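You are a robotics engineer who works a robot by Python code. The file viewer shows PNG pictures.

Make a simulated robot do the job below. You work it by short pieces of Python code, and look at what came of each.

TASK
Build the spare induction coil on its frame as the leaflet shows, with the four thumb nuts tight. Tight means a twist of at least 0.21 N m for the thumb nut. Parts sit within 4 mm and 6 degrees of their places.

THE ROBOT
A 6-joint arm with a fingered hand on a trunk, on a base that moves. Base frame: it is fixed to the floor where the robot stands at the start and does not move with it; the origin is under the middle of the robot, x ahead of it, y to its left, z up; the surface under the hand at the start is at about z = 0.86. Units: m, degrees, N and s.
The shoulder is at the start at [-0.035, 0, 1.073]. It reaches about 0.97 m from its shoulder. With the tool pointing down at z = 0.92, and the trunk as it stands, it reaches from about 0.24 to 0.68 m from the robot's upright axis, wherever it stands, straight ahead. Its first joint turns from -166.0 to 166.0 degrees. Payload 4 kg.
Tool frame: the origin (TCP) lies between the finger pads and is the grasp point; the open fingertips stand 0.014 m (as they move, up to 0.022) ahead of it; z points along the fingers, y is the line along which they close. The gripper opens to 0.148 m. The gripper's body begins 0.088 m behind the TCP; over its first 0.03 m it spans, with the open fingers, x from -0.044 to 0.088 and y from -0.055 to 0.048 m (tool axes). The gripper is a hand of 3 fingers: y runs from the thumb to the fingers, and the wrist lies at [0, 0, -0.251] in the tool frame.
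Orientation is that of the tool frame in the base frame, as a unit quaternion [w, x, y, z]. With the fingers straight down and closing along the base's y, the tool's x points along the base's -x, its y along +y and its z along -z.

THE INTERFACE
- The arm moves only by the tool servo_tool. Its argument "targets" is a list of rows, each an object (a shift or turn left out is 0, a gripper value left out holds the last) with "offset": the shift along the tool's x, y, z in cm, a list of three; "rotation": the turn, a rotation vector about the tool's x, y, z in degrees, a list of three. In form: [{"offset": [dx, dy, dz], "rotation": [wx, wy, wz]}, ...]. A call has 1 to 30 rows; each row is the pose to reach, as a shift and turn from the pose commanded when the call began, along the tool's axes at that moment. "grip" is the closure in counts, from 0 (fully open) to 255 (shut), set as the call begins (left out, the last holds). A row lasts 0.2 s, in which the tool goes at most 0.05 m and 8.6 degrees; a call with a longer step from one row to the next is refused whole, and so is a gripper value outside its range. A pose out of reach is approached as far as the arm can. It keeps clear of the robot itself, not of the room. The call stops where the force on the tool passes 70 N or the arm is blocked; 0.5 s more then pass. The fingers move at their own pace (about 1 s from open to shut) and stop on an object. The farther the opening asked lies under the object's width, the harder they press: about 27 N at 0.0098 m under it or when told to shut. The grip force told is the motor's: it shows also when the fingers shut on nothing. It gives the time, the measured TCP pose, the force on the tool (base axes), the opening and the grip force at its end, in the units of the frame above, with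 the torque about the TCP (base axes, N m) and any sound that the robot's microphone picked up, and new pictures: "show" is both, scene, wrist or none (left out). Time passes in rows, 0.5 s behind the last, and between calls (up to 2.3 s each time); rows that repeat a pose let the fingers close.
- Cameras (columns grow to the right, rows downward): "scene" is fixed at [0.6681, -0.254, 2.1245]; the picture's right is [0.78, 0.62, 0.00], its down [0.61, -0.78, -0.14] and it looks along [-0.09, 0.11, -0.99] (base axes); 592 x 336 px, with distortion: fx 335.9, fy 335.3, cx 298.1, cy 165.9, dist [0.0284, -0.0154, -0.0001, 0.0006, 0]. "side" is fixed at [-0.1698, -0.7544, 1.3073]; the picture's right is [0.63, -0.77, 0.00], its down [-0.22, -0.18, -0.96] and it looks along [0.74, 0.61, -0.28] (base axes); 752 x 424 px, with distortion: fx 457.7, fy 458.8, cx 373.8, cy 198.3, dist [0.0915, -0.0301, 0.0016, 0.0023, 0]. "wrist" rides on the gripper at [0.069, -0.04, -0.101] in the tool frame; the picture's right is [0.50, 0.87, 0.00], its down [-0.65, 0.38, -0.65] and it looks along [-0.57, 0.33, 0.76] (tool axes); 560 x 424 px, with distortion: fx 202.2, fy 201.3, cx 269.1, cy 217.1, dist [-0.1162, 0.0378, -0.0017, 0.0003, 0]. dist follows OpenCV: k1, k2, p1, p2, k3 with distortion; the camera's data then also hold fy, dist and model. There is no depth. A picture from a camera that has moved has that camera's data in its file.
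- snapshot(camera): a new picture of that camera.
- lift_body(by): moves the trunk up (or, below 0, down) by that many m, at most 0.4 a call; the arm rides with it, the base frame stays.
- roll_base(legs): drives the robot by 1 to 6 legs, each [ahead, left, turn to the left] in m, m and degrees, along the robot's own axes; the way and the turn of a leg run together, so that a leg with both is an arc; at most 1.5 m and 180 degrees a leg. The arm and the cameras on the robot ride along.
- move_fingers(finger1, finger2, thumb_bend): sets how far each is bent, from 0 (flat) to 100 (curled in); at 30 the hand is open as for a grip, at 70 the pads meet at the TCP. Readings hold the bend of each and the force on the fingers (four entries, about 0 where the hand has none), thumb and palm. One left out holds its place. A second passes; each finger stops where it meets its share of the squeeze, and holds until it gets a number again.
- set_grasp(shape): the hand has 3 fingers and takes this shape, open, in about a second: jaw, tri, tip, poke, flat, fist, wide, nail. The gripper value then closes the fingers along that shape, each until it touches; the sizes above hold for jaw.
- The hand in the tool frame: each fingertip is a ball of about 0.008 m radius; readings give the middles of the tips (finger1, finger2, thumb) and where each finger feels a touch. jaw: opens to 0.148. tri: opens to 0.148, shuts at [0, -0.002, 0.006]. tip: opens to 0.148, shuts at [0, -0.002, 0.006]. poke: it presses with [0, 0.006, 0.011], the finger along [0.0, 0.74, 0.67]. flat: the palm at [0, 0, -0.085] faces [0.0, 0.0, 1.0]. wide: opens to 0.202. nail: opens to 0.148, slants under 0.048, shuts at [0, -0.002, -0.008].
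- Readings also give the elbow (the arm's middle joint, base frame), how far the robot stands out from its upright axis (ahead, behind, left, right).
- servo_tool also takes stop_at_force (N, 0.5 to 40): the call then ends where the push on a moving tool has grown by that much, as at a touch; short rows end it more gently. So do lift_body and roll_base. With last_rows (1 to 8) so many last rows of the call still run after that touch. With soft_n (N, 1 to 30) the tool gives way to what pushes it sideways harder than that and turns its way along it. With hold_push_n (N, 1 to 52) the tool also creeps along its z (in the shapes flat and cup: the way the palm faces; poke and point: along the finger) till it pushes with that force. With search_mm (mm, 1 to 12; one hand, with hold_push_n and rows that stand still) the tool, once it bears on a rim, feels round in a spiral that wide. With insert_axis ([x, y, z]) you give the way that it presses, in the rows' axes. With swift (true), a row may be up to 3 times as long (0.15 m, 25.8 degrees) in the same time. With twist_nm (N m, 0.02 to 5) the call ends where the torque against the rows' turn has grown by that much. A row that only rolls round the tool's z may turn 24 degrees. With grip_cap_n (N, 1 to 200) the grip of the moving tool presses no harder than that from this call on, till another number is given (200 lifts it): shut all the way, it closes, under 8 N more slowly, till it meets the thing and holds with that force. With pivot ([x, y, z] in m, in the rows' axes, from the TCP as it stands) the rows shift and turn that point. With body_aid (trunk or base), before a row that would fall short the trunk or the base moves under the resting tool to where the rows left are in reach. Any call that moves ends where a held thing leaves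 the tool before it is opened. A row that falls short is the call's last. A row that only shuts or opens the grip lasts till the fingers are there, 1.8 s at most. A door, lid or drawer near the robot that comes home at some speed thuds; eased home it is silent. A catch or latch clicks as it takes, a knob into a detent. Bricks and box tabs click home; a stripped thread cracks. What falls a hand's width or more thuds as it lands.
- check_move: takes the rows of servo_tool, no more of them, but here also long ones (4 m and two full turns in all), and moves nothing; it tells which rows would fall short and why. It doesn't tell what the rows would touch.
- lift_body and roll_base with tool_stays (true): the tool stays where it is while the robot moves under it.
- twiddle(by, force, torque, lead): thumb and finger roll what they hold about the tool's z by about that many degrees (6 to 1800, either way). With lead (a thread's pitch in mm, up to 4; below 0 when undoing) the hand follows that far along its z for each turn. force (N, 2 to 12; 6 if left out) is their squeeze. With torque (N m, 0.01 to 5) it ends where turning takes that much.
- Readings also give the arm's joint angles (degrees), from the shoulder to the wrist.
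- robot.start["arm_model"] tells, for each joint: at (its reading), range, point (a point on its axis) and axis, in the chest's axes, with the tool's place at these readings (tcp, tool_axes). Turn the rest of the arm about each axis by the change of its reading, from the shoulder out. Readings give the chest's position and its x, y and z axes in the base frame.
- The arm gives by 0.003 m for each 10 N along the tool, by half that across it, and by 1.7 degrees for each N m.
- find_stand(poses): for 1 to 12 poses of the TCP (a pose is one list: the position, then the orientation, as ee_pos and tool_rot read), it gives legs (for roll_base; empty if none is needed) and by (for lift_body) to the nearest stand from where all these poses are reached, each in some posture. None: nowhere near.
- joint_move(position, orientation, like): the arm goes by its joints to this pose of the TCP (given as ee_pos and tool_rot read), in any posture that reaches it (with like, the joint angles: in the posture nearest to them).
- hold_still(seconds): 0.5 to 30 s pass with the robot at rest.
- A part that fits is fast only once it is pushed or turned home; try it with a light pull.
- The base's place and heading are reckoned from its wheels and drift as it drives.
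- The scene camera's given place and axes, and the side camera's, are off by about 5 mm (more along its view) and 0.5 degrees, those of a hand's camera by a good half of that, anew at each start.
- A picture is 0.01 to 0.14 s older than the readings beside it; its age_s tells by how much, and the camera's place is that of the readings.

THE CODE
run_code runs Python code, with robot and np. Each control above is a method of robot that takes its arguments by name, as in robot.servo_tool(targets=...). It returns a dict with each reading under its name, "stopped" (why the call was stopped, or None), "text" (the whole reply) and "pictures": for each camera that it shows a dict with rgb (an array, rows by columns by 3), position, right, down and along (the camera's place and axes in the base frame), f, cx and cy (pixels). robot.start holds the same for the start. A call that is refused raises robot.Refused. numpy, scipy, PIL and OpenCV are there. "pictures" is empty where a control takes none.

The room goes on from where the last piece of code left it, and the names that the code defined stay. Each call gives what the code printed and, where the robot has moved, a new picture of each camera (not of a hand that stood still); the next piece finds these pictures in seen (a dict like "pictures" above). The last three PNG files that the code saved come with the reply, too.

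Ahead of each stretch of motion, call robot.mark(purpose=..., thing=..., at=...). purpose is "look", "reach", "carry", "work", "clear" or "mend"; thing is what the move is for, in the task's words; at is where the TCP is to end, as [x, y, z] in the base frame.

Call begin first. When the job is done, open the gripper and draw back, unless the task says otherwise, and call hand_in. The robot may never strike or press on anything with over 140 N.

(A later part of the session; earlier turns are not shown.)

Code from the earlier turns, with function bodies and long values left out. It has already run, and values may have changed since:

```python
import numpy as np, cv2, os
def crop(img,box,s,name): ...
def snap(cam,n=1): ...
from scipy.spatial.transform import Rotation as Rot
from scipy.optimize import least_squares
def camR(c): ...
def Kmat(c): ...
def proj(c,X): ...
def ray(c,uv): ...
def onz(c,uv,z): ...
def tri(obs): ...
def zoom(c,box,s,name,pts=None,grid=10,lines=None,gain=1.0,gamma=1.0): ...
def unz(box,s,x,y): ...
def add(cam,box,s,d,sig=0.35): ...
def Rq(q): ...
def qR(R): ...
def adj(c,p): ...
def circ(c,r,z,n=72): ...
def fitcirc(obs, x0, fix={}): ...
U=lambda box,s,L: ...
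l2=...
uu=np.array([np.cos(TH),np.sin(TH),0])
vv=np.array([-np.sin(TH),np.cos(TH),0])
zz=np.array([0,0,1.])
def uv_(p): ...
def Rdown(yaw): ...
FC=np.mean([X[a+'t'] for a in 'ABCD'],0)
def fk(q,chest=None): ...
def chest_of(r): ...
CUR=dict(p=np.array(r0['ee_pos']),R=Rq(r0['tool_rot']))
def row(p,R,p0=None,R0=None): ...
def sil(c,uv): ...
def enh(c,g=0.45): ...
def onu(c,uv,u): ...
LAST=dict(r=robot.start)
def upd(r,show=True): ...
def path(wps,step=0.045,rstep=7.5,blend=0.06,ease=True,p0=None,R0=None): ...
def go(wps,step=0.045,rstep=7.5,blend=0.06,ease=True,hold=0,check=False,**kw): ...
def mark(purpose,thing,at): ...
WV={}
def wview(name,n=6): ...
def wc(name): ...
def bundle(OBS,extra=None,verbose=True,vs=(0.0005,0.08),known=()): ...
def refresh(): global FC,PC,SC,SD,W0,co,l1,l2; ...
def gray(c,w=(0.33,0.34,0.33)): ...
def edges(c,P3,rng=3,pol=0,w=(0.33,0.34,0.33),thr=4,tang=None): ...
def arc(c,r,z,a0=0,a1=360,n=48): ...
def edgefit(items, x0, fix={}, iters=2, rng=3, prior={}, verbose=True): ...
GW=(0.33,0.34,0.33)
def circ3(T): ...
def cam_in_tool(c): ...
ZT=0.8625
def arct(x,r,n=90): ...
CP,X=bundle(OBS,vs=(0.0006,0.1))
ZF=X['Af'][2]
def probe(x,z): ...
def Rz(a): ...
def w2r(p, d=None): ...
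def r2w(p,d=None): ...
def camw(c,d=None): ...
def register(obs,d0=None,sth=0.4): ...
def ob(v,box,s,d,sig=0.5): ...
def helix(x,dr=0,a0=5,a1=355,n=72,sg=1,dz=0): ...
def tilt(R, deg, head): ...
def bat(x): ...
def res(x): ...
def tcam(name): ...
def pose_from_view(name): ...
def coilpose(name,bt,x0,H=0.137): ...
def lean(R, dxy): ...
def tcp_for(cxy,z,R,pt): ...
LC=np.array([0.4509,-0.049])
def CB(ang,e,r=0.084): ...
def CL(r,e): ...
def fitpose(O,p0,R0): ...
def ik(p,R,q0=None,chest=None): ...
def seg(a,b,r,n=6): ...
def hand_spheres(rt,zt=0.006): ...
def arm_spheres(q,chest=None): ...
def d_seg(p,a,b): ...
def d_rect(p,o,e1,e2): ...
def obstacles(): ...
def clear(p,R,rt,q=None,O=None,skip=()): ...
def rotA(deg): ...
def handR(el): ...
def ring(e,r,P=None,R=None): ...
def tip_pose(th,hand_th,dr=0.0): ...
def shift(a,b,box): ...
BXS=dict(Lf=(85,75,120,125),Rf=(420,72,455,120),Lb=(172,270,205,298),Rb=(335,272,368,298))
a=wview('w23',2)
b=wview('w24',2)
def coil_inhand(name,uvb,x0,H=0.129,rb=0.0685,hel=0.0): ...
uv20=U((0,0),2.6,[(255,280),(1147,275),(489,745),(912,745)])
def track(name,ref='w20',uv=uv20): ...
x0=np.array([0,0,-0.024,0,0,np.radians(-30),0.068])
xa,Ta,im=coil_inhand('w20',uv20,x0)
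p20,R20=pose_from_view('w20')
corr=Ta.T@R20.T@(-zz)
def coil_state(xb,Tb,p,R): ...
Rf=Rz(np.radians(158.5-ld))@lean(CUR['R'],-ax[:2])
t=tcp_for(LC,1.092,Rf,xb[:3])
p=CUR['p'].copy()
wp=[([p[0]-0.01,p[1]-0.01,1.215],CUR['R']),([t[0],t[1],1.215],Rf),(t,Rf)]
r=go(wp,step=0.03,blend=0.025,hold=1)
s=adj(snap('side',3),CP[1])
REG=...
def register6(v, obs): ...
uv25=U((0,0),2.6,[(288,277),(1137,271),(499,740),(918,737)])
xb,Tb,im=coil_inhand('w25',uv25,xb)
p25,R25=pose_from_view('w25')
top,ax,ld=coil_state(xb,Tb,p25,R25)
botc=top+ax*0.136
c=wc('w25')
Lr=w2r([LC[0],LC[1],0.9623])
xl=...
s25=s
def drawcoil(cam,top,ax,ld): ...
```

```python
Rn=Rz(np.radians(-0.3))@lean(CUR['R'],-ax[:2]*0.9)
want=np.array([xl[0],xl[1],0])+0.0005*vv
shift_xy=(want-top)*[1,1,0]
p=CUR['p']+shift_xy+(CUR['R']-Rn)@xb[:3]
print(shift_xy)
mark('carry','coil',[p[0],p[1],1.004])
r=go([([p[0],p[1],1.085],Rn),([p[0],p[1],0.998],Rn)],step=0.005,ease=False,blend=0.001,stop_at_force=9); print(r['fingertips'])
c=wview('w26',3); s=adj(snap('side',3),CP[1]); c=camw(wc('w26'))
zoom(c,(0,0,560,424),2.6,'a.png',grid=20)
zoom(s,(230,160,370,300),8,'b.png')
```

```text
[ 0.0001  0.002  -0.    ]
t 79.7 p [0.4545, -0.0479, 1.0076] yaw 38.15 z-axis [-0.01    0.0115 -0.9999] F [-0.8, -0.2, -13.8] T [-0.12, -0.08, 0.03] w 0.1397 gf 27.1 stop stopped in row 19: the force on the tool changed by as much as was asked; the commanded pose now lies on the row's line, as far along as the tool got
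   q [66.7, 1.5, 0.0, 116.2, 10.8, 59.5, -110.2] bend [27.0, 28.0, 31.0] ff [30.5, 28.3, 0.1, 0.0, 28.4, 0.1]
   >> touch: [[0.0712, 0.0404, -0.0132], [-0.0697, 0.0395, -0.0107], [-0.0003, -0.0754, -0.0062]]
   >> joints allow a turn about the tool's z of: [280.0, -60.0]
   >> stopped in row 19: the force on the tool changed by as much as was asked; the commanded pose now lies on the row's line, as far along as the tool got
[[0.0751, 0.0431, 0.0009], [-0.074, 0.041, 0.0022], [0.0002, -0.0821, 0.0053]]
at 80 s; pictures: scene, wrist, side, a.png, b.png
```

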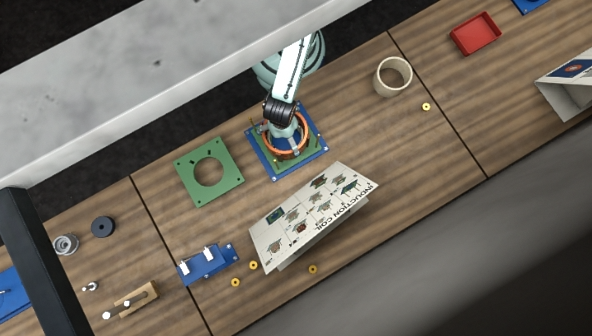

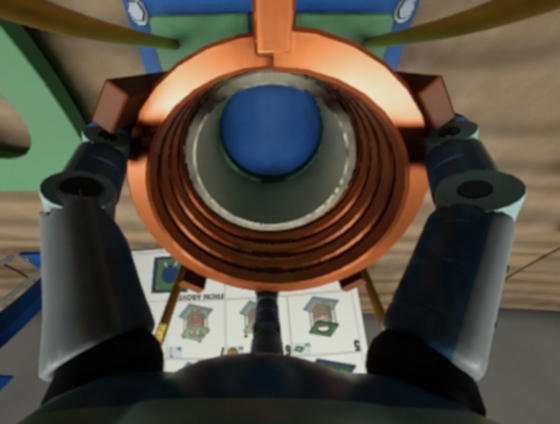

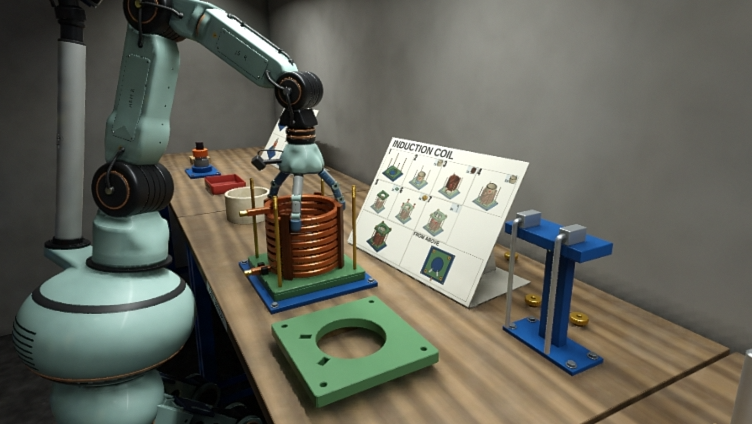

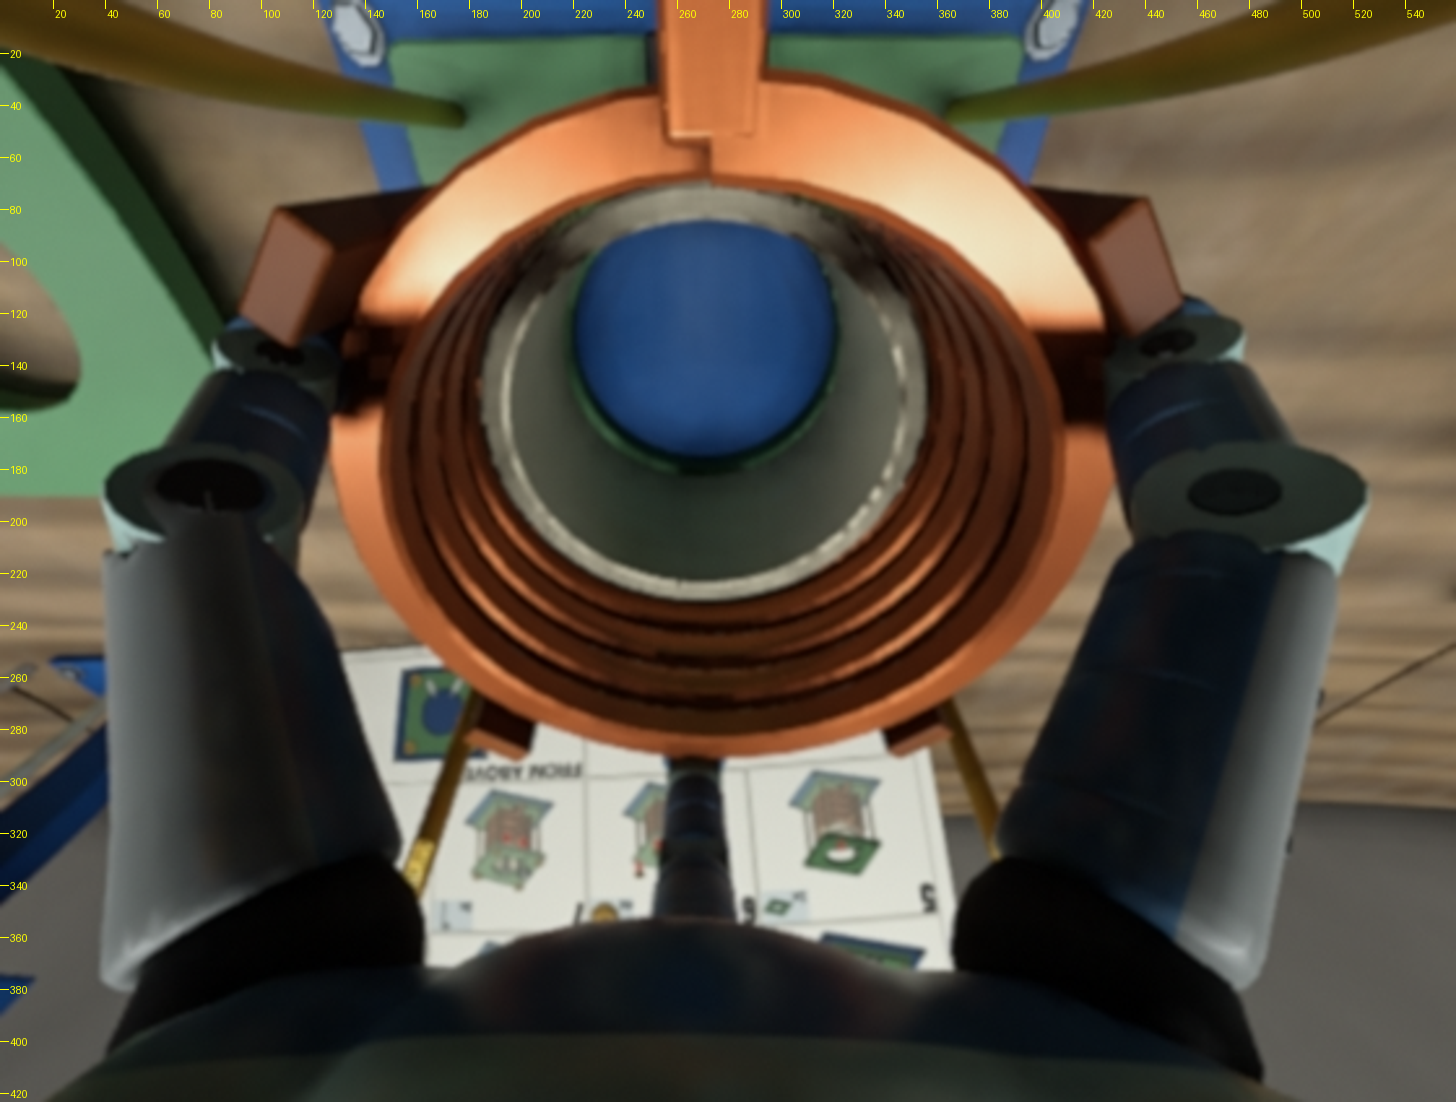

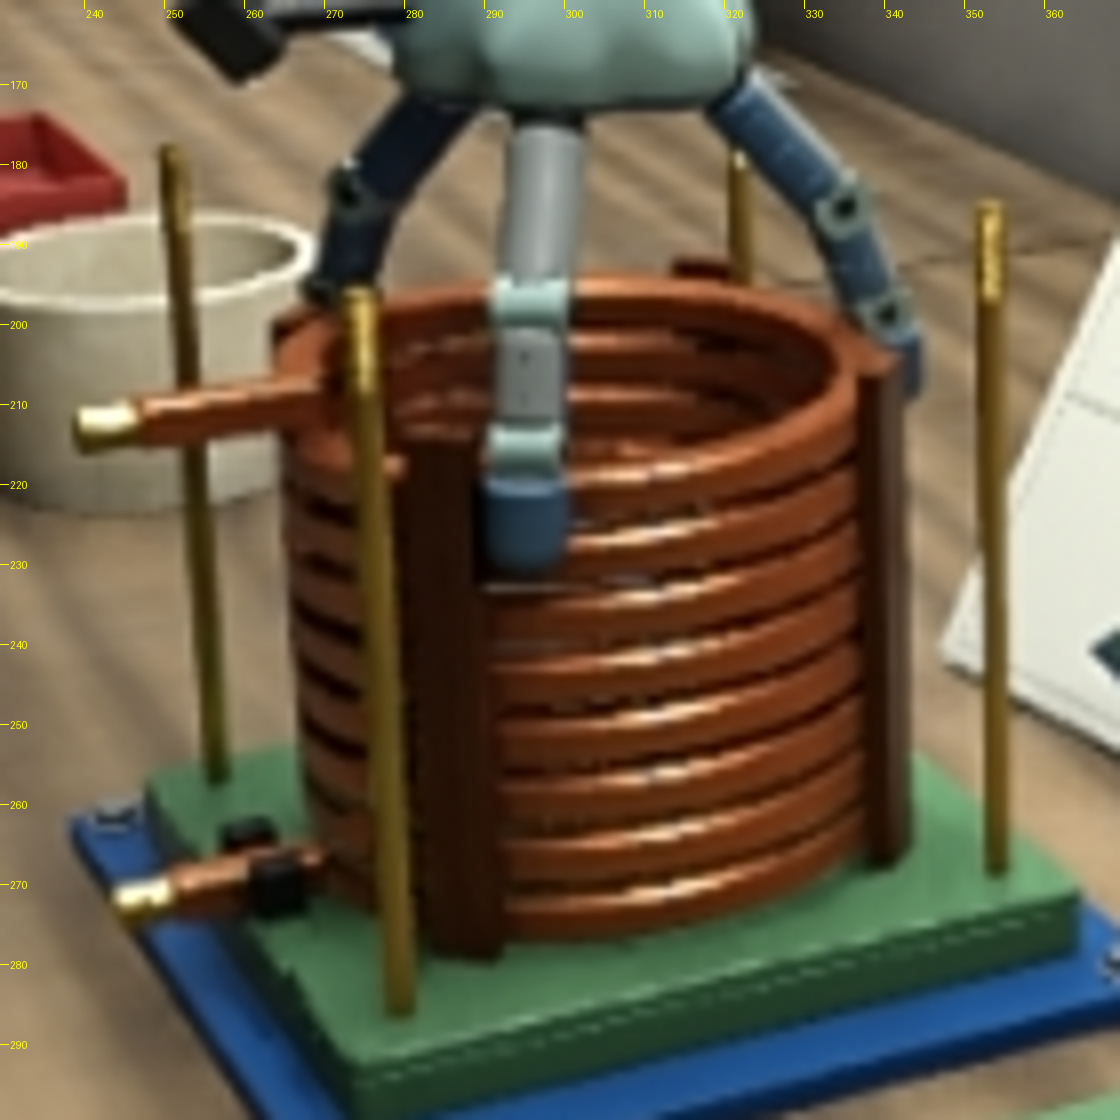

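```python
p=CUR['p'].copy(); R=CUR['R'].copy()
mark('carry','coil',p+[0,0,-0.003])
r=go([(p+[0,0,-0.0045],R)],step=0.002,ease=False,hold=1)
assert r['ft_force'][2]>-6
p=CUR['p'].copy()
mark('clear','coil',[p[0],p[1],1.13])
r=upd(robot.servo_tool(targets=[{}],grip=20)); print(r['fingertips'])
r=go([([p[0],p[1],1.135],Rdown(38.5))],step=0.04)
c=wview('w27'); s=adj(snap('side',6),CP[1]); c=camw(wc('w27')); sc=adj(snap('scene',6),CP[0])
zoom(c,(100,0,440,240),4,'a.png',grid=20,pts=proj(c,np.r_[bat([FC[0],FC[1],0.0839,ZF+0.137,np.radians(158.5)]),[X[k] for k in ('At','Bt','Ct','Dt','bA','bB')]]))
zoom(s,(230,160,370,300),8,'b.png',lines=drawcoil(s,w2r([FC[0],FC[1],ZF+0.136]),-zz,158.5))
```

```text
t 80.5 p [0.4545, -0.0476, 1.0072] yaw 38.30 z-axis [-0.0091  0.0133 -0.9999] F [0.6, -1.7, -1.9] T [0.03, -0.07, 0.03] w 0.1396 gf 26.5 stop None
   q [66.8, 1.6, 0.0, 116.2, 10.9, 59.5, -110.3] bend [27.0, 28.0, 31.0] ff [28.4, 27.1, 0.0, 0.1, 27.0, 0.0]
   >> touch: [[0.0697, 0.0395, -0.0123], [-0.0706, 0.0403, -0.0105], [0.0001, -0.0763, -0.0063]]
   >> joints allow a turn about the tool's z of: [280.0, -60.0]
t 82.5 p [0.4533, -0.0478, 1.0099] yaw 38.15 z-axis [-0.0109  0.0142 -0.9998] F [0.1, 0.2, -0.6] T [0.02, -0.01, 0.03] w 0.1874 gf 0.2 stop None
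   q [66.7, 1.6, 0.0, 116.1, 10.8, 59.6, -110.2] bend [13.0, 13.0, 7.0] ff [0.0, 0.0, 0.0, 0.0, 0.0, 0.1]
   >> mean force: [0.32, -0.3, -2.75]
   >> joints allow a turn about the tool's z of: [280.0, -60.0]
[[0.0892, 0.0507, -0.007], [-0.0882, 0.0508, -0.0073], [-0.0001, -0.1008, -0.0076]]
t 84.0 p [0.4539, -0.0464, 1.1279] yaw 38.66 z-axis [-0.0045 -0.0001 -1.    ] F [0.9, 0.4, 1.0] T [0.03, 0.03, -0.02] w 0.1862 gf 0.0 stop None
   q [70.0, -4.0, 0.0, 102.4, 9.8, 78.4, -110.3] bend [13.0, 14.0, 9.0] ff [0.1, 0.0, 0.0, 0.0, 0.1, 0.0]
   >> joints allow a turn about the tool's z of: [280.0, -60.0]
at 84 s; pictures: scene, wrist, side, a.png, b.png
```

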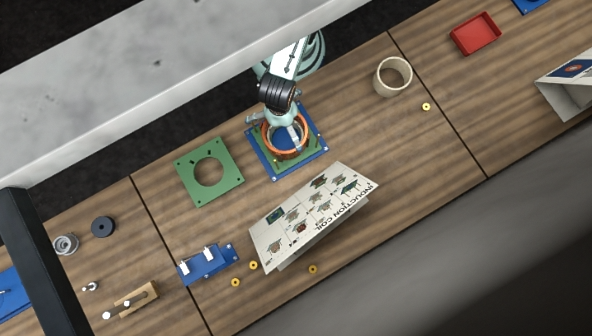

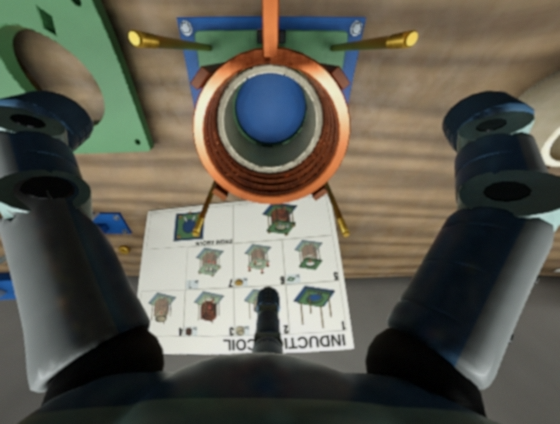

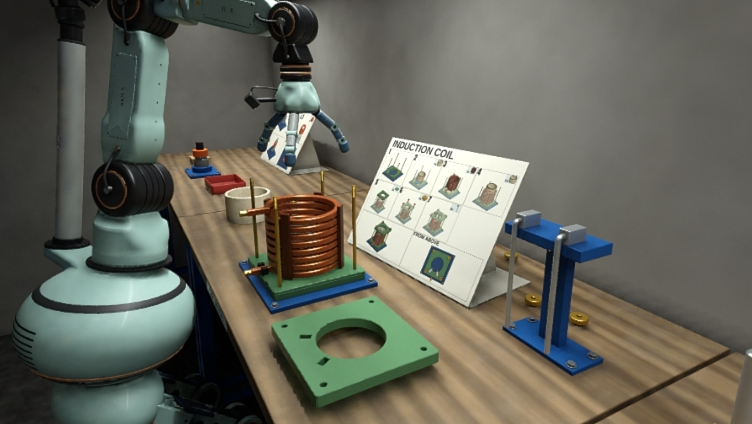

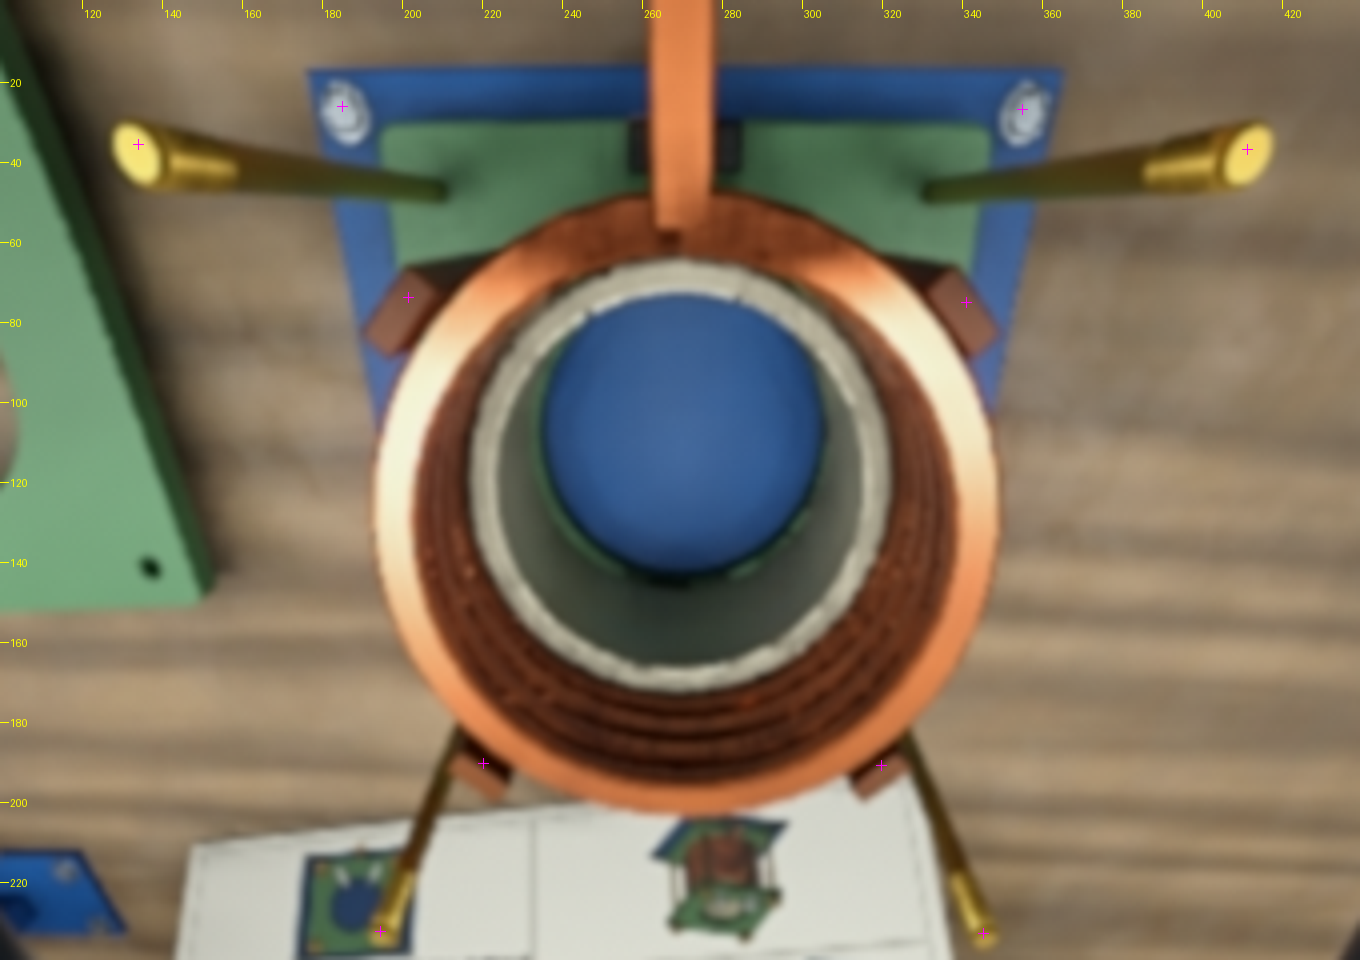

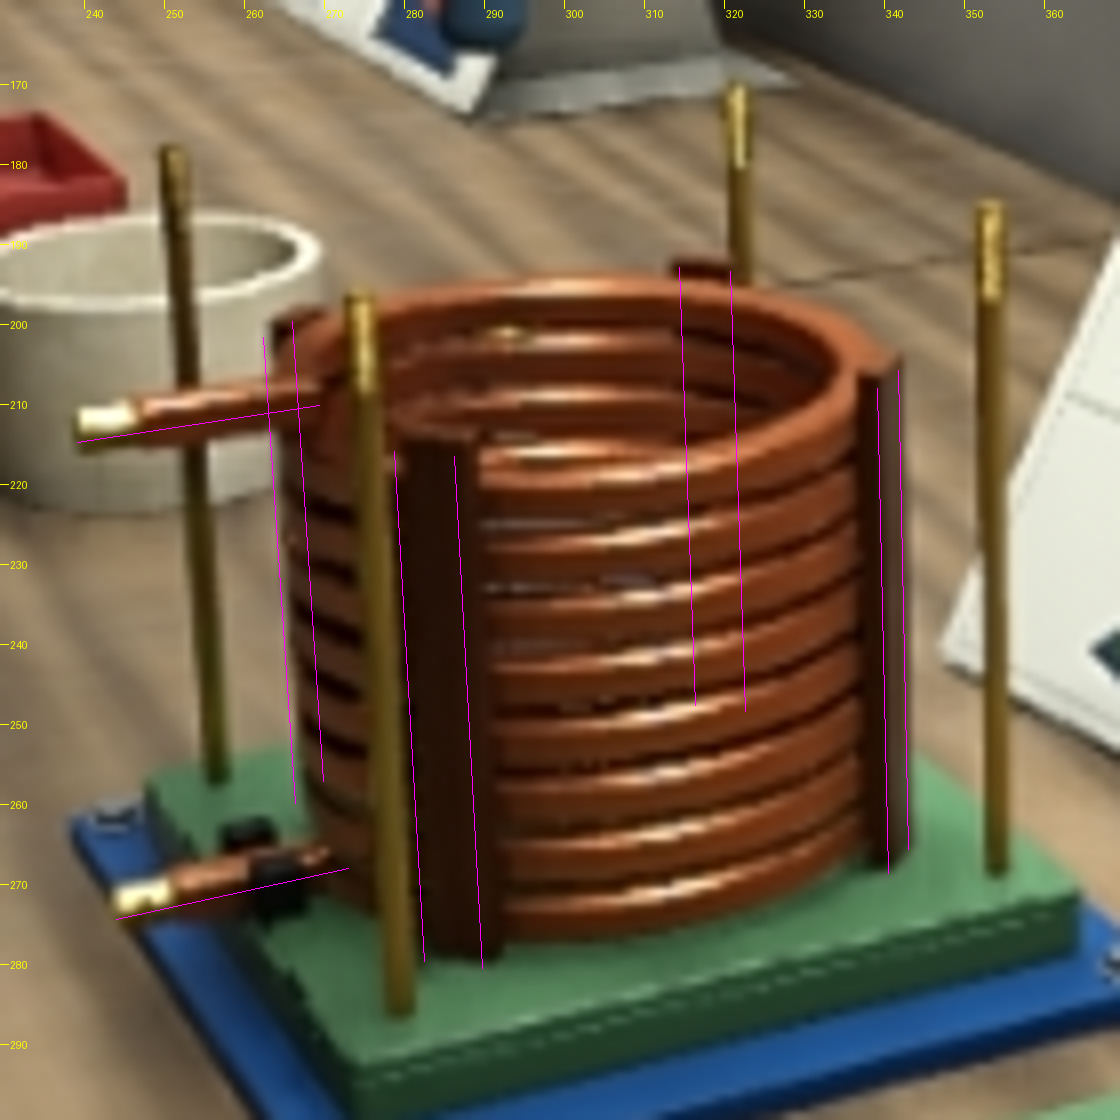

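```python
o27=ob('w27',(100,0),4,dict(At=(136,153),Bt=(1248,154),bA=(344,112),bB=(1023,113),Ct=(985,938),Dt=(383,937),Af=(440,190),Bf=(930,192),hC=(150,567)),0.4)
c=register6('w27',o27)
uvb=U((100,0),4,[(403,312),(964,312),(478,779),(880,779)])
def bat2(x):
    B=bat(x); B[:,2]+=(B[:,0]-x[0])*x[5]+(B[:,1]-x[1])*x[6]; return B
s_=least_squares(lambda x:np.r_[((proj(c,bat2(x))-uvb)/0.5).ravel(),(x[2]-0.0839)/0.0002],[FC[0],FC[1],0.084,1.025,np.radians(158.5),0,0],x_scale=0.001); print(s_.x,np.degrees(s_.x[4]),np.round(s_.fun,1),'rel',uv_(s_.x[:2]-FC[:2]),s_.x[3]-ZF)
CC=s_.x[:2].copy()
xl=edgefit([(c,lambda x:arc(x,x[2],x[3],-130,90,n=70),0,(0,0,1)),(c,lambda x:arc(x,x[2]-0.008,x[3],-130,90,n=70),0,(0,0,1))],[LC[0],LC[1],0.066,0.9623],fix={2:0.066},rng=2.5,iters=3); print('liner rel',uv_(xl[:2]-FC[:2]),xl[3]-ZF)
# side view: lead tips on the table vs on the frame
for nm,cam,uv,cen,hd in (('frame',s,unz((230,160),8,80,428),CC,158.5),):
    P=lambda z:np.array([cen[0]+0.130*np.cos(np.radians(hd)),cen[1]+0.130*np.sin(np.radians(hd)),z])
    print([ (z,np.round(proj(cam,P(z))[0]-uv,1)) for z in (1.020,1.022,1.024,1.026)])
print(X['lt'][2]-ZT, ZF+X['lt'][2]-ZT)
```

```text
view corr [ 0.2956 -1.0411  0.3242] [-0.0611  0.1176 -0.0496] [ 1.  -0.1  0.1  0.1 -0.6 -0.4  0.2 -0.6 -0.3 -0.2 -1.3 -0.4 -1.2  0.9  1.1  0.3 -0.1  0.5]
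[ 0.4514 -0.0489  0.0839  1.0285  2.7664  0.0124 -0.0119] 158.5018950873707 [-0.4 -0.6 -0.4  0.6  0.5  0.   0.5 -0.1 -0. ] rel [ 0.0013 -0.0009] 0.13972251160124527
edges [70, 70] median 0.3 x [ 0.4517 -0.0493  0.066   0.9613]
liner rel [ 0.0017 -0.0012] 0.07255072121208594
[(1.02, array([1. , 2.4])), (1.022, array([0.9, 1.4])), (1.024, array([0.8, 0.5])), (1.026, array([ 0.7, -0.5]))]
0.13265419426837755 1.0214231587134674
at 84 s; pictures: none, as the robot has not moved
```

```python
ZT=0.861
REG+=o27; DR=register(REG)
t=w2r([l2[0],l2[1],0.9375]); R=Rdown(38.5)
mark('reach','second liner',t)
upd(robot.set_grasp(shape='jaw'),show=False)
wp=[([0.53,0.12,1.125],R),([t[0],t[1],1.07],R),([t[0],t[1],0.985],R)]
ps=go(wp,check=True); q=None
for p,R_ in ps[::2]:
    q,e=ik(p,R_,q); print(np.round(q),clear(p,R_,0.082,q))
r=go(wp,hold=1)
c=wview('w28'); c=camw(wc('w28'))
x=edgefit([(c,lambda x:arc(x,x[2],x[4],n=80),0,GW),(c,lambda x:arc(x,x[3],x[4],n=80),0,GW)],[l2[0],l2[1],0.066,0.0578,0.9395],fix={4:0.9395},rng=5,iters=3); L2c=x
zoom(c,(0,0,560,424),2.6,'a.png',grid=20,lines=[proj(c,circ(x,rr,x[4])) for rr in x[2:4]],pts=proj(c,[X['n1']]))
```

```text
drift mm [2.4863 4.1625] deg -0.059382247543007964 sd [0.2976 0.2416] 0.05061591745091212 res [ 0.2 -1.   1.3 -0.4  1.2  0.3  1.4 -0.   1.5 -0.1  0.4  0.4  3.2  1.9 -9.4  2.2 -0.3  0.2 -1.3  0.6  0.4 -2.1  0.1  0.2  3.  -2.1 -1.  -0.8 -0.3 -1.9 -0.2
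 -1.4 -0.8 -2.4 -0.8 -2.7 -1.  -0.5  0.9 -0.6 -0.1 -0.9  0.1]
14 would fall short: row 3, 4, 5, 6, 7, 8, 9, 10, 11, 12, 13, 14 (row 3: the arm would meet the robot's body; short by 0.007 m and 0.0 degrees; another posture of the arm reaches the last pose; with body_aid the robot looks for a place from which the rows are in reach)
fingertips at the last pose, as now bent (base frame): [[0.617, 0.477, 0.981], [0.705, 0.364, 0.982], [0.564, 0.344, 0.981]]
[  67.   -7.    0.  105.   10.   78. -107.] {}
[ 54. -15.   0. 111.   9.  77. -94.] {}
[ 38. -20.   0. 115.   7.  76. -77.] {}
[ 18. -22.   0. 118.   3.  74. -57.] {}
[ -1. -19.   0. 118.  -0.  71. -37.] {}
[-16. -12.   0. 115.  -3.  67. -22.] {}
[-19.  -6.   0. 120.  -4.  56. -18.] {}
t 85.9 p [0.4985, 0.0494, 1.1272] yaw 38.56 z-axis [ 0.0018 -0.0009 -1.    ] F [-0.1, -0.5, 0.4] T [-0.03, -0.01, 0.02] w 0.1478 gf 0.1 stop None
   q [55.3, -14.3, 0.0, 110.8, 8.7, 77.5, -95.3] bend [30.0, 30.0, 29.0] ff [0.0, 0.1, 0.0, 0.1, 0.0, 0.0]
   >> out of reach, approached as far as the arm can: row 3 (row 3: the arm would meet the robot's body; short by 0.005 m and 0.0 degrees)
   >> joints allow a turn about the tool's z of: [260.0, -70.0]
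edges [46, 46] median 0.1 x [0.6224 0.3926 0.0668 0.0582 0.9395]
at 86 s; pictures: scene, wrist, side, a.png
```

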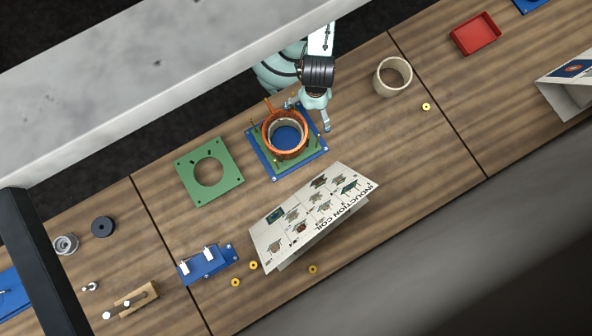

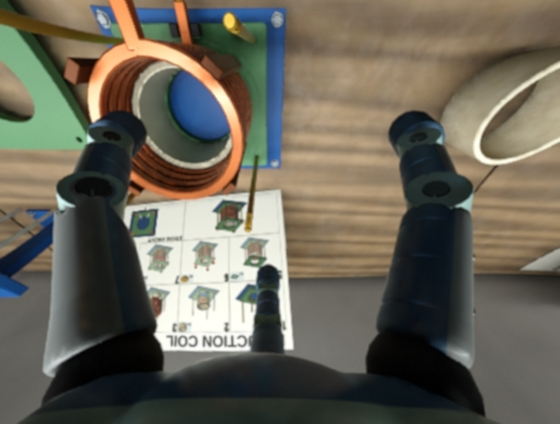

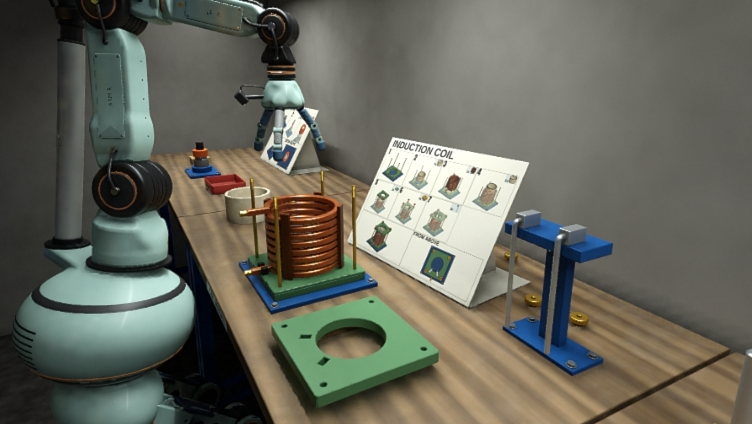

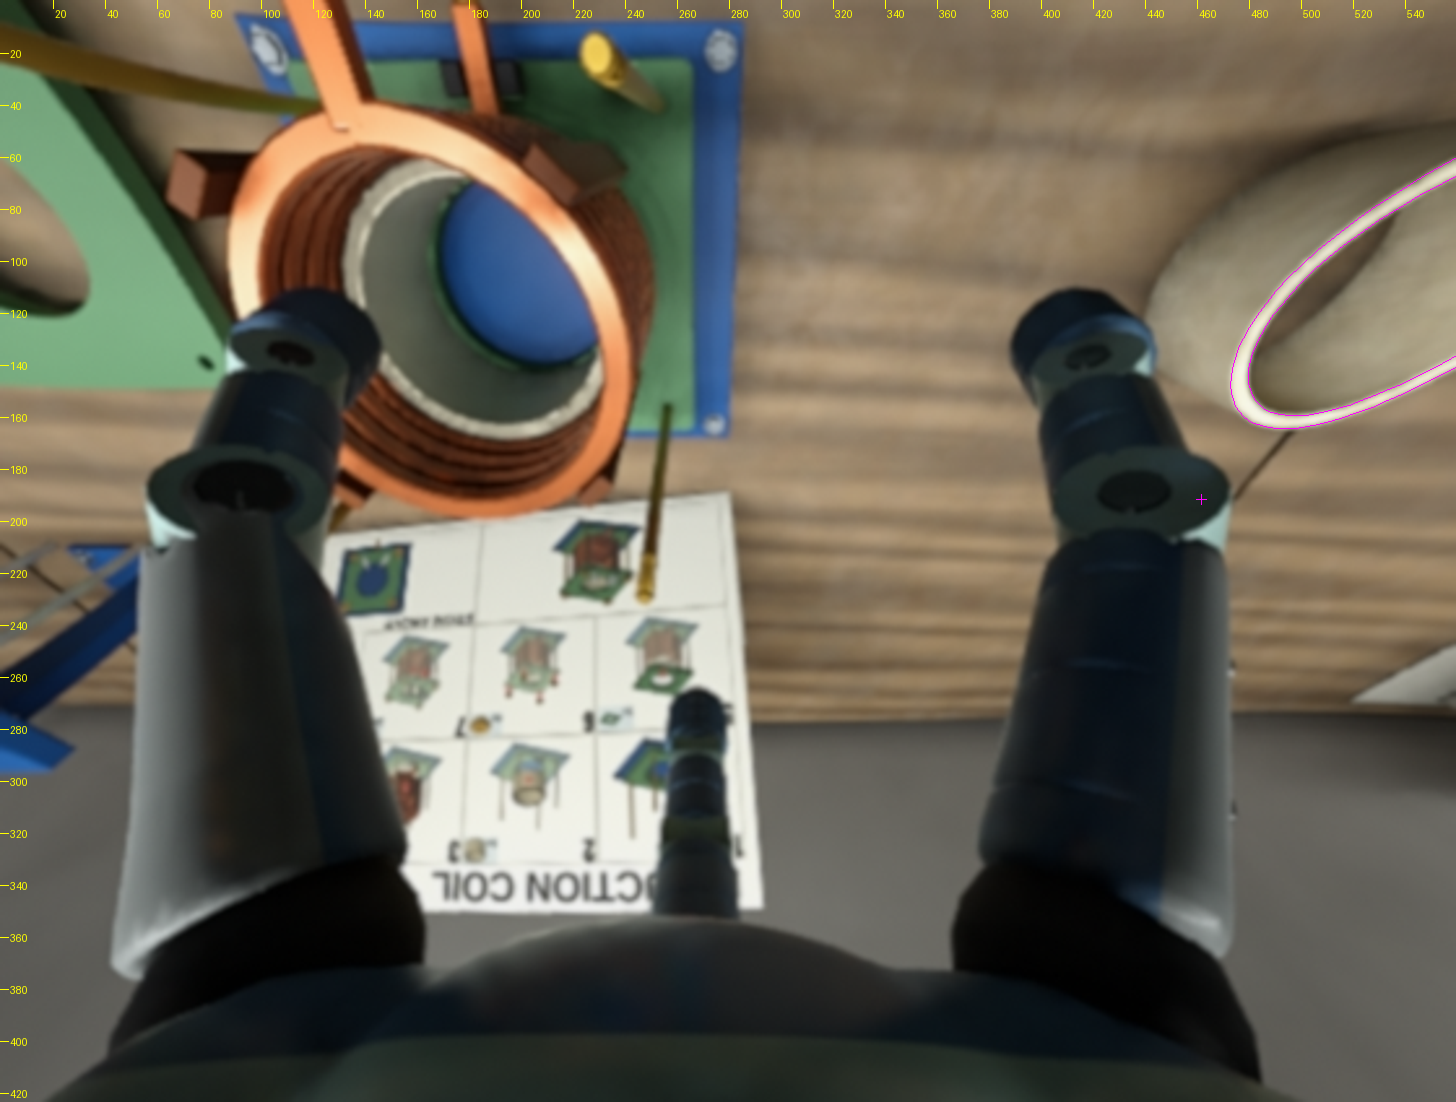

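```python
def go(wps,step=0.045,rstep=7.5,blend=0.06,ease=True,hold=0,check=False,force=False,**kw):
    ps=path(wps,step,rstep,blend,ease); ps+= [ps[-1]]*hold
    rows=[row(p,R) for p,R in ps]
    assert len(rows)<=30,len(rows)
    t=robot.check_move(targets=rows)['text']
    if check: print(len(rows),t); return ps
    if not t.startswith('every') and not force: raise RuntimeError(t)
    return upd(robot.servo_tool(targets=rows,**kw))
t=w2r([L2c[0],L2c[1],0.9375]); R=Rdown(38.5)
mark('reach','second liner',t)
wp=[([0.60,0.12,1.12],R),([0.66,0.27,1.07],R),([t[0],t[1],1.03],R),([t[0],t[1],0.985],R)]
r=go(wp,hold=1)
c=wview('w29'); c=camw(wc('w29'))
x=edgefit([(c,lambda x:arc(x,x[2],x[4],n=80),0,GW),(c,lambda x:arc(x,x[3],x[4],n=80),0,GW)],L2c,fix={4:0.9395},rng=5,iters=3); L2c=x
zoom(c,(0,0,560,424),2.6,'a.png',grid=20,lines=[proj(c,circ(x,rr,x[4])) for rr in x[2:4]],pts=proj(c,[X['n1']]))
```

```text
Traceback (most recent call last):
  File "code56", line 13, in <module>
    r=go(wp,hold=1)
  File "code56", line 8, in go
    if not t.startswith('every') and not force: raise RuntimeError(t)
                                                ^^^^^^^^^^^^^^^^^^^^^
RuntimeError: would fall short: row 1, 2, 3, 4, 5, 6, 7, 8, 9, 10, 11, 12, 13 (row 1: the arm would meet the robot's body; short by 0.023 m and 0.0 degrees; another posture of the arm reaches the last pose; with body_aid the robot looks for a place from which the rows are in reach)
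fingertips at the last pose, as now bent (base frame): [[0.615, 0.476, 0.98], [0.703, 0.365, 0.98], [0.562, 0.344, 0.98]]
at 86 s; pictures: scene, wrist, side
```

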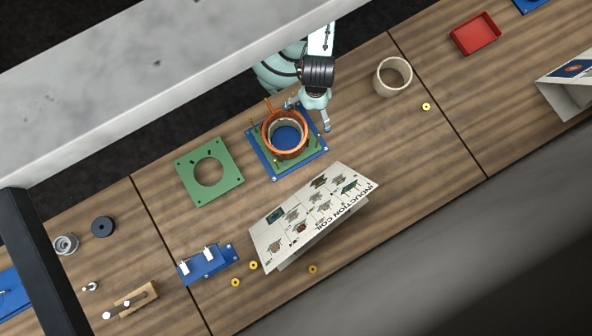

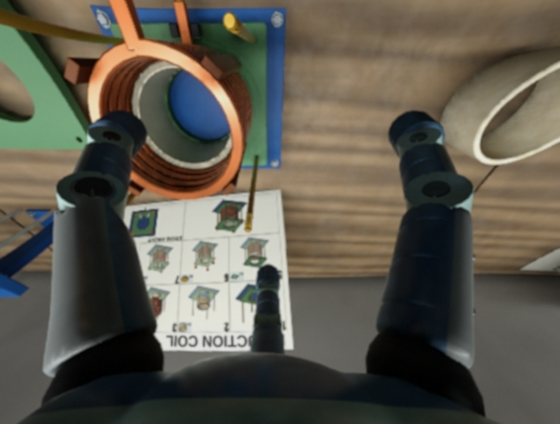

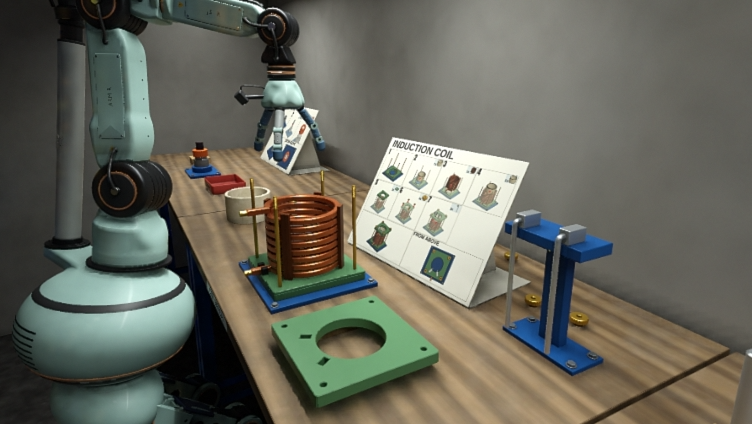

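```python
def chk(wp,**k):
    ps=path(wp,**k); t=robot.check_move(targets=[row(p,R) for p,R in ps])['text'].split('\n')[0]; print(len(ps),t[:200]); return ps
chk([([0.58,0.04,1.125],R)])
chk([([0.58,0.06,1.125],R),([0.68,0.20,1.08],R),([0.67,0.34,1.03],R),([t[0],t[1],1.0],R)])
chk([([0.60,0.06,1.125],R),([0.70,0.22,1.07],R),([t[0]+0.02,t[1]-0.02,1.01],R),([t[0],t[1],0.975],R),([t[0],t[1],0.9375],R)])
print(LAST['r']['chest position'],LAST['r']['joint angles'])
```

```text
4 every row is in reach
12 every row is in reach
14 every row is in reach
[0.2383, 0.2883, 1.0496] [55.3, -14.3, 0.0, 110.8, 8.7, 77.5, -95.3]
at 86 s; pictures: scene, wrist, side
```

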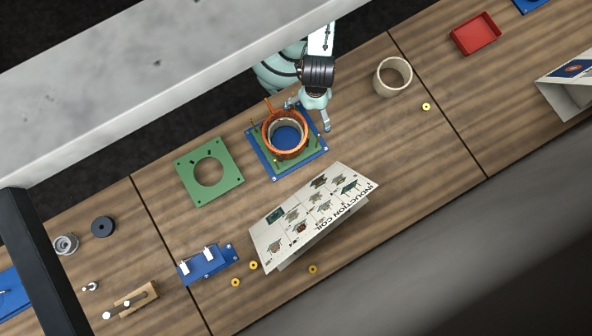

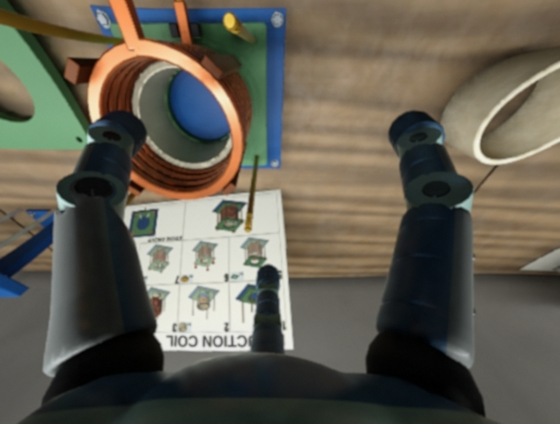

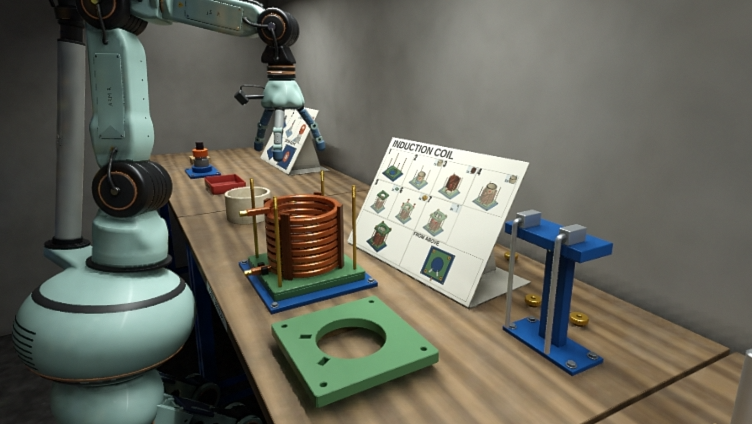

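```python
wp=[([0.58,0.06,1.125],R),([0.68,0.20,1.08],R),([0.66,0.35,1.02],R),([t[0],t[1],0.985],R)]
r=go(wp,hold=1)
c=wview('w29'); c=camw(wc('w29'))
x=edgefit([(c,lambda x:arc(x,x[2],x[4],n=80),0,GW),(c,lambda x:arc(x,x[3],x[4],n=80),0,GW)],L2c,fix={4:0.9395},rng=5,iters=3); L2c=x
zoom(c,(0,0,560,424),2.6,'a.png',grid=20,lines=[proj(c,circ(x,rr,x[4])) for rr in x[2:4]],pts=proj(c,[X['n1']]))
```

```text
t 88.6 p [0.6261, 0.3957, 0.9857] yaw 38.56 z-axis [ 0.0045 -0.0044 -1.    ] F [0.6, -0.4, 0.0] T [-0.01, -0.03, 0.01] w 0.1478 gf 0.0 stop None
   q [-18.5, -4.4, 0.0, 121.2, -4.4, 53.1, -17.6] bend [30.0, 30.0, 29.0] ff [0.0, 0.0, 0.1, 0.1, 0.0, 0.1]
   >> joints allow a turn about the tool's z of: [190.0, -150.0]
edges [76, 72] median 0.11 x [0.6215 0.3901 0.0666 0.0585 0.9395]
at 89 s; pictures: scene, wrist, side, a.png
```

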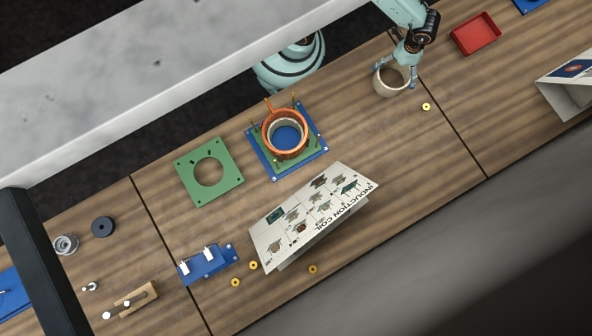

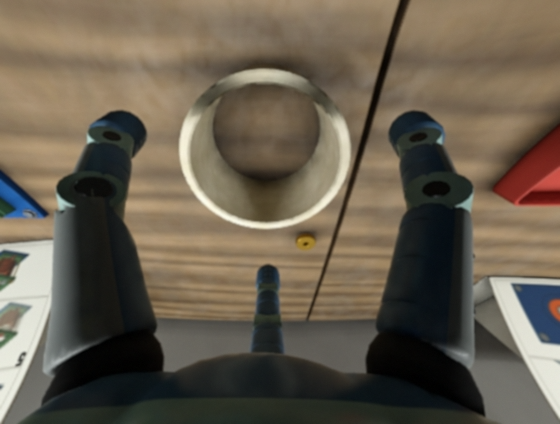

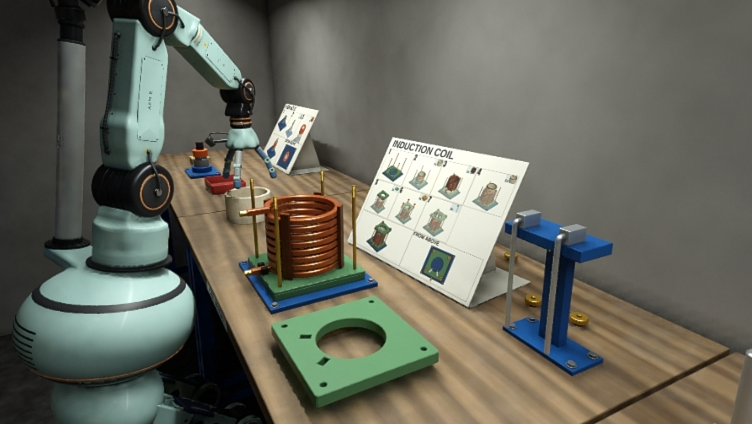

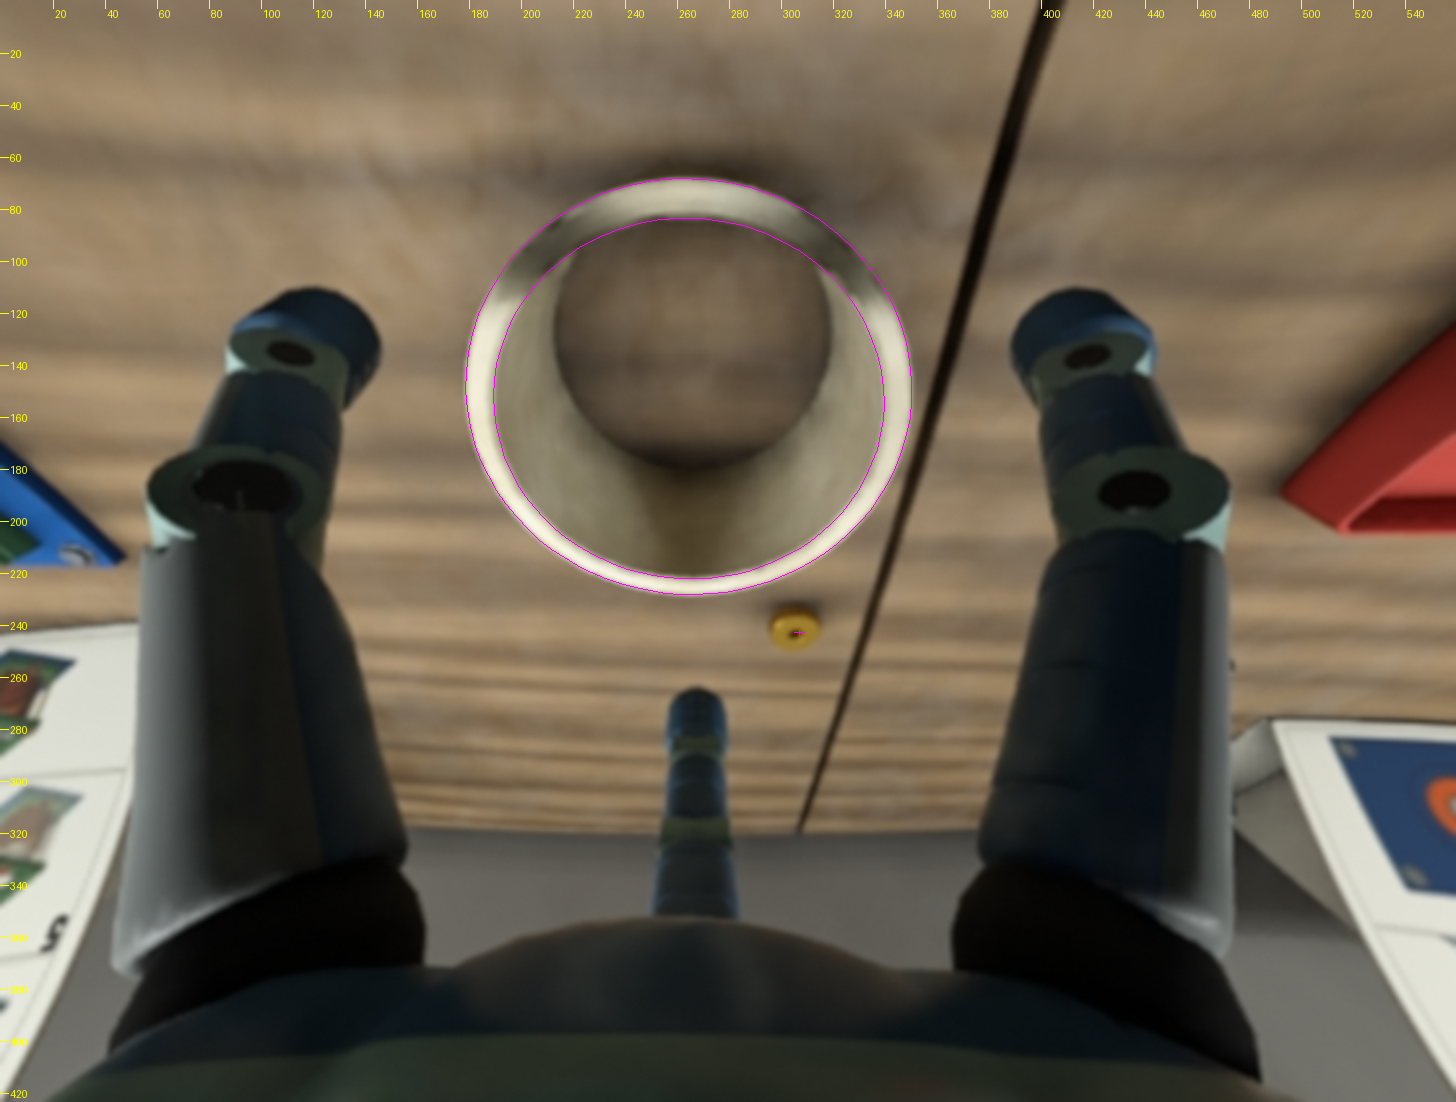

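```python
t=w2r([L2c[0],L2c[1],0.9355])+0.001*uu
mark('reach','second liner',t)
go([(t,R)],step=0.025,hold=1)
r=upd(robot.servo_tool(targets=[{}]*2,grip=255,grip_cap_n=25)); print(r['fingertips'],circ3(r['fingertips']))
def rim_inhand(name,x0=None):
    c=tcam(name)
    def A(x,r): 
        P=arc(x,r,x[4],n=90); P[:,2]+=(P[:,0]-x[0])*x[5]+(P[:,1]-x[1])*x[6]; return P
    x=edgefit([(c,lambda x:A(x,x[2]),0,GW),(c,lambda x:A(x,x[3]),0,GW)],[0,0,0.0662,0.058,-0.004,0,0] if x0 is None else x0,fix={2:0.0662},prior={5:(0,0.01),6:(0,0.01)},rng=6,iters=3)
    return x,zoom(c,(100,40,440,310),4,None,grid=20,lines=[proj(c,A(x,rr)) for rr in x[2:4]])
wview('w30'); xr,im=rim_inhand('w30'); im.save('a.png')
_=rim_inhand('w3',[0,0,0.0662,0.058,-0.011,0,0])
```

```text
t 89.9 p [0.625, 0.3933, 0.9359] yaw 38.30 z-axis [-0.0019  0.0053 -1.    ] F [-1.1, 0.6, -0.1] T [-0.01, 0.02, -0.02] w 0.1478 gf 0.2 stop None
   q [-17.3, 0.1, 0.0, 125.3, -4.0, 44.7, -18.3] bend [30.0, 30.0, 29.0] ff [0.1, 0.0, 0.0, 0.0, 0.0, 0.0]
   >> joints allow a turn about the tool's z of: [190.0, -150.0]
t 91.6 p [0.6251, 0.3935, 0.9362] yaw 38.30 z-axis [-0.0009  0.0027 -1.    ] F [-0.5, 0.2, 0.0] T [-0.06, 0.0, -0.03] w 0.1277 gf 25.0 stop None
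   q [-17.4, 0.1, 0.0, 125.3, -4.1, 44.9, -18.1] bend [37.0, 35.0, 36.0] ff [21.2, 21.8, 0.0, 0.1, 21.3, 0.1]
   >> mean force: [0.1, 0.16, -0.07]
   >> touch: [[0.0566, 0.0324, 0.007], [-0.0583, 0.0328, 0.0066], [0.0002, -0.0643, 0.0052]]
   >> joints allow a turn about the tool's z of: [190.0, -150.0]
[[0.0604, 0.0347, 0.0067], [-0.0614, 0.0362, 0.0064], [0.0002, -0.0689, 0.0077]] (array([-0.0009,  0.001 ]), np.float64(0.06995254238216618))
edges [82, 83] median 0.2 x [ 0.0006  0.0005  0.0662  0.0579 -0.0042  0.0046  0.0006]
edges [82, 87] median 0.22 x [-0.0013 -0.0003  0.0662  0.0579 -0.0112  0.0001 -0.0044]
at 92 s; pictures: scene, wrist, side, a.png
```

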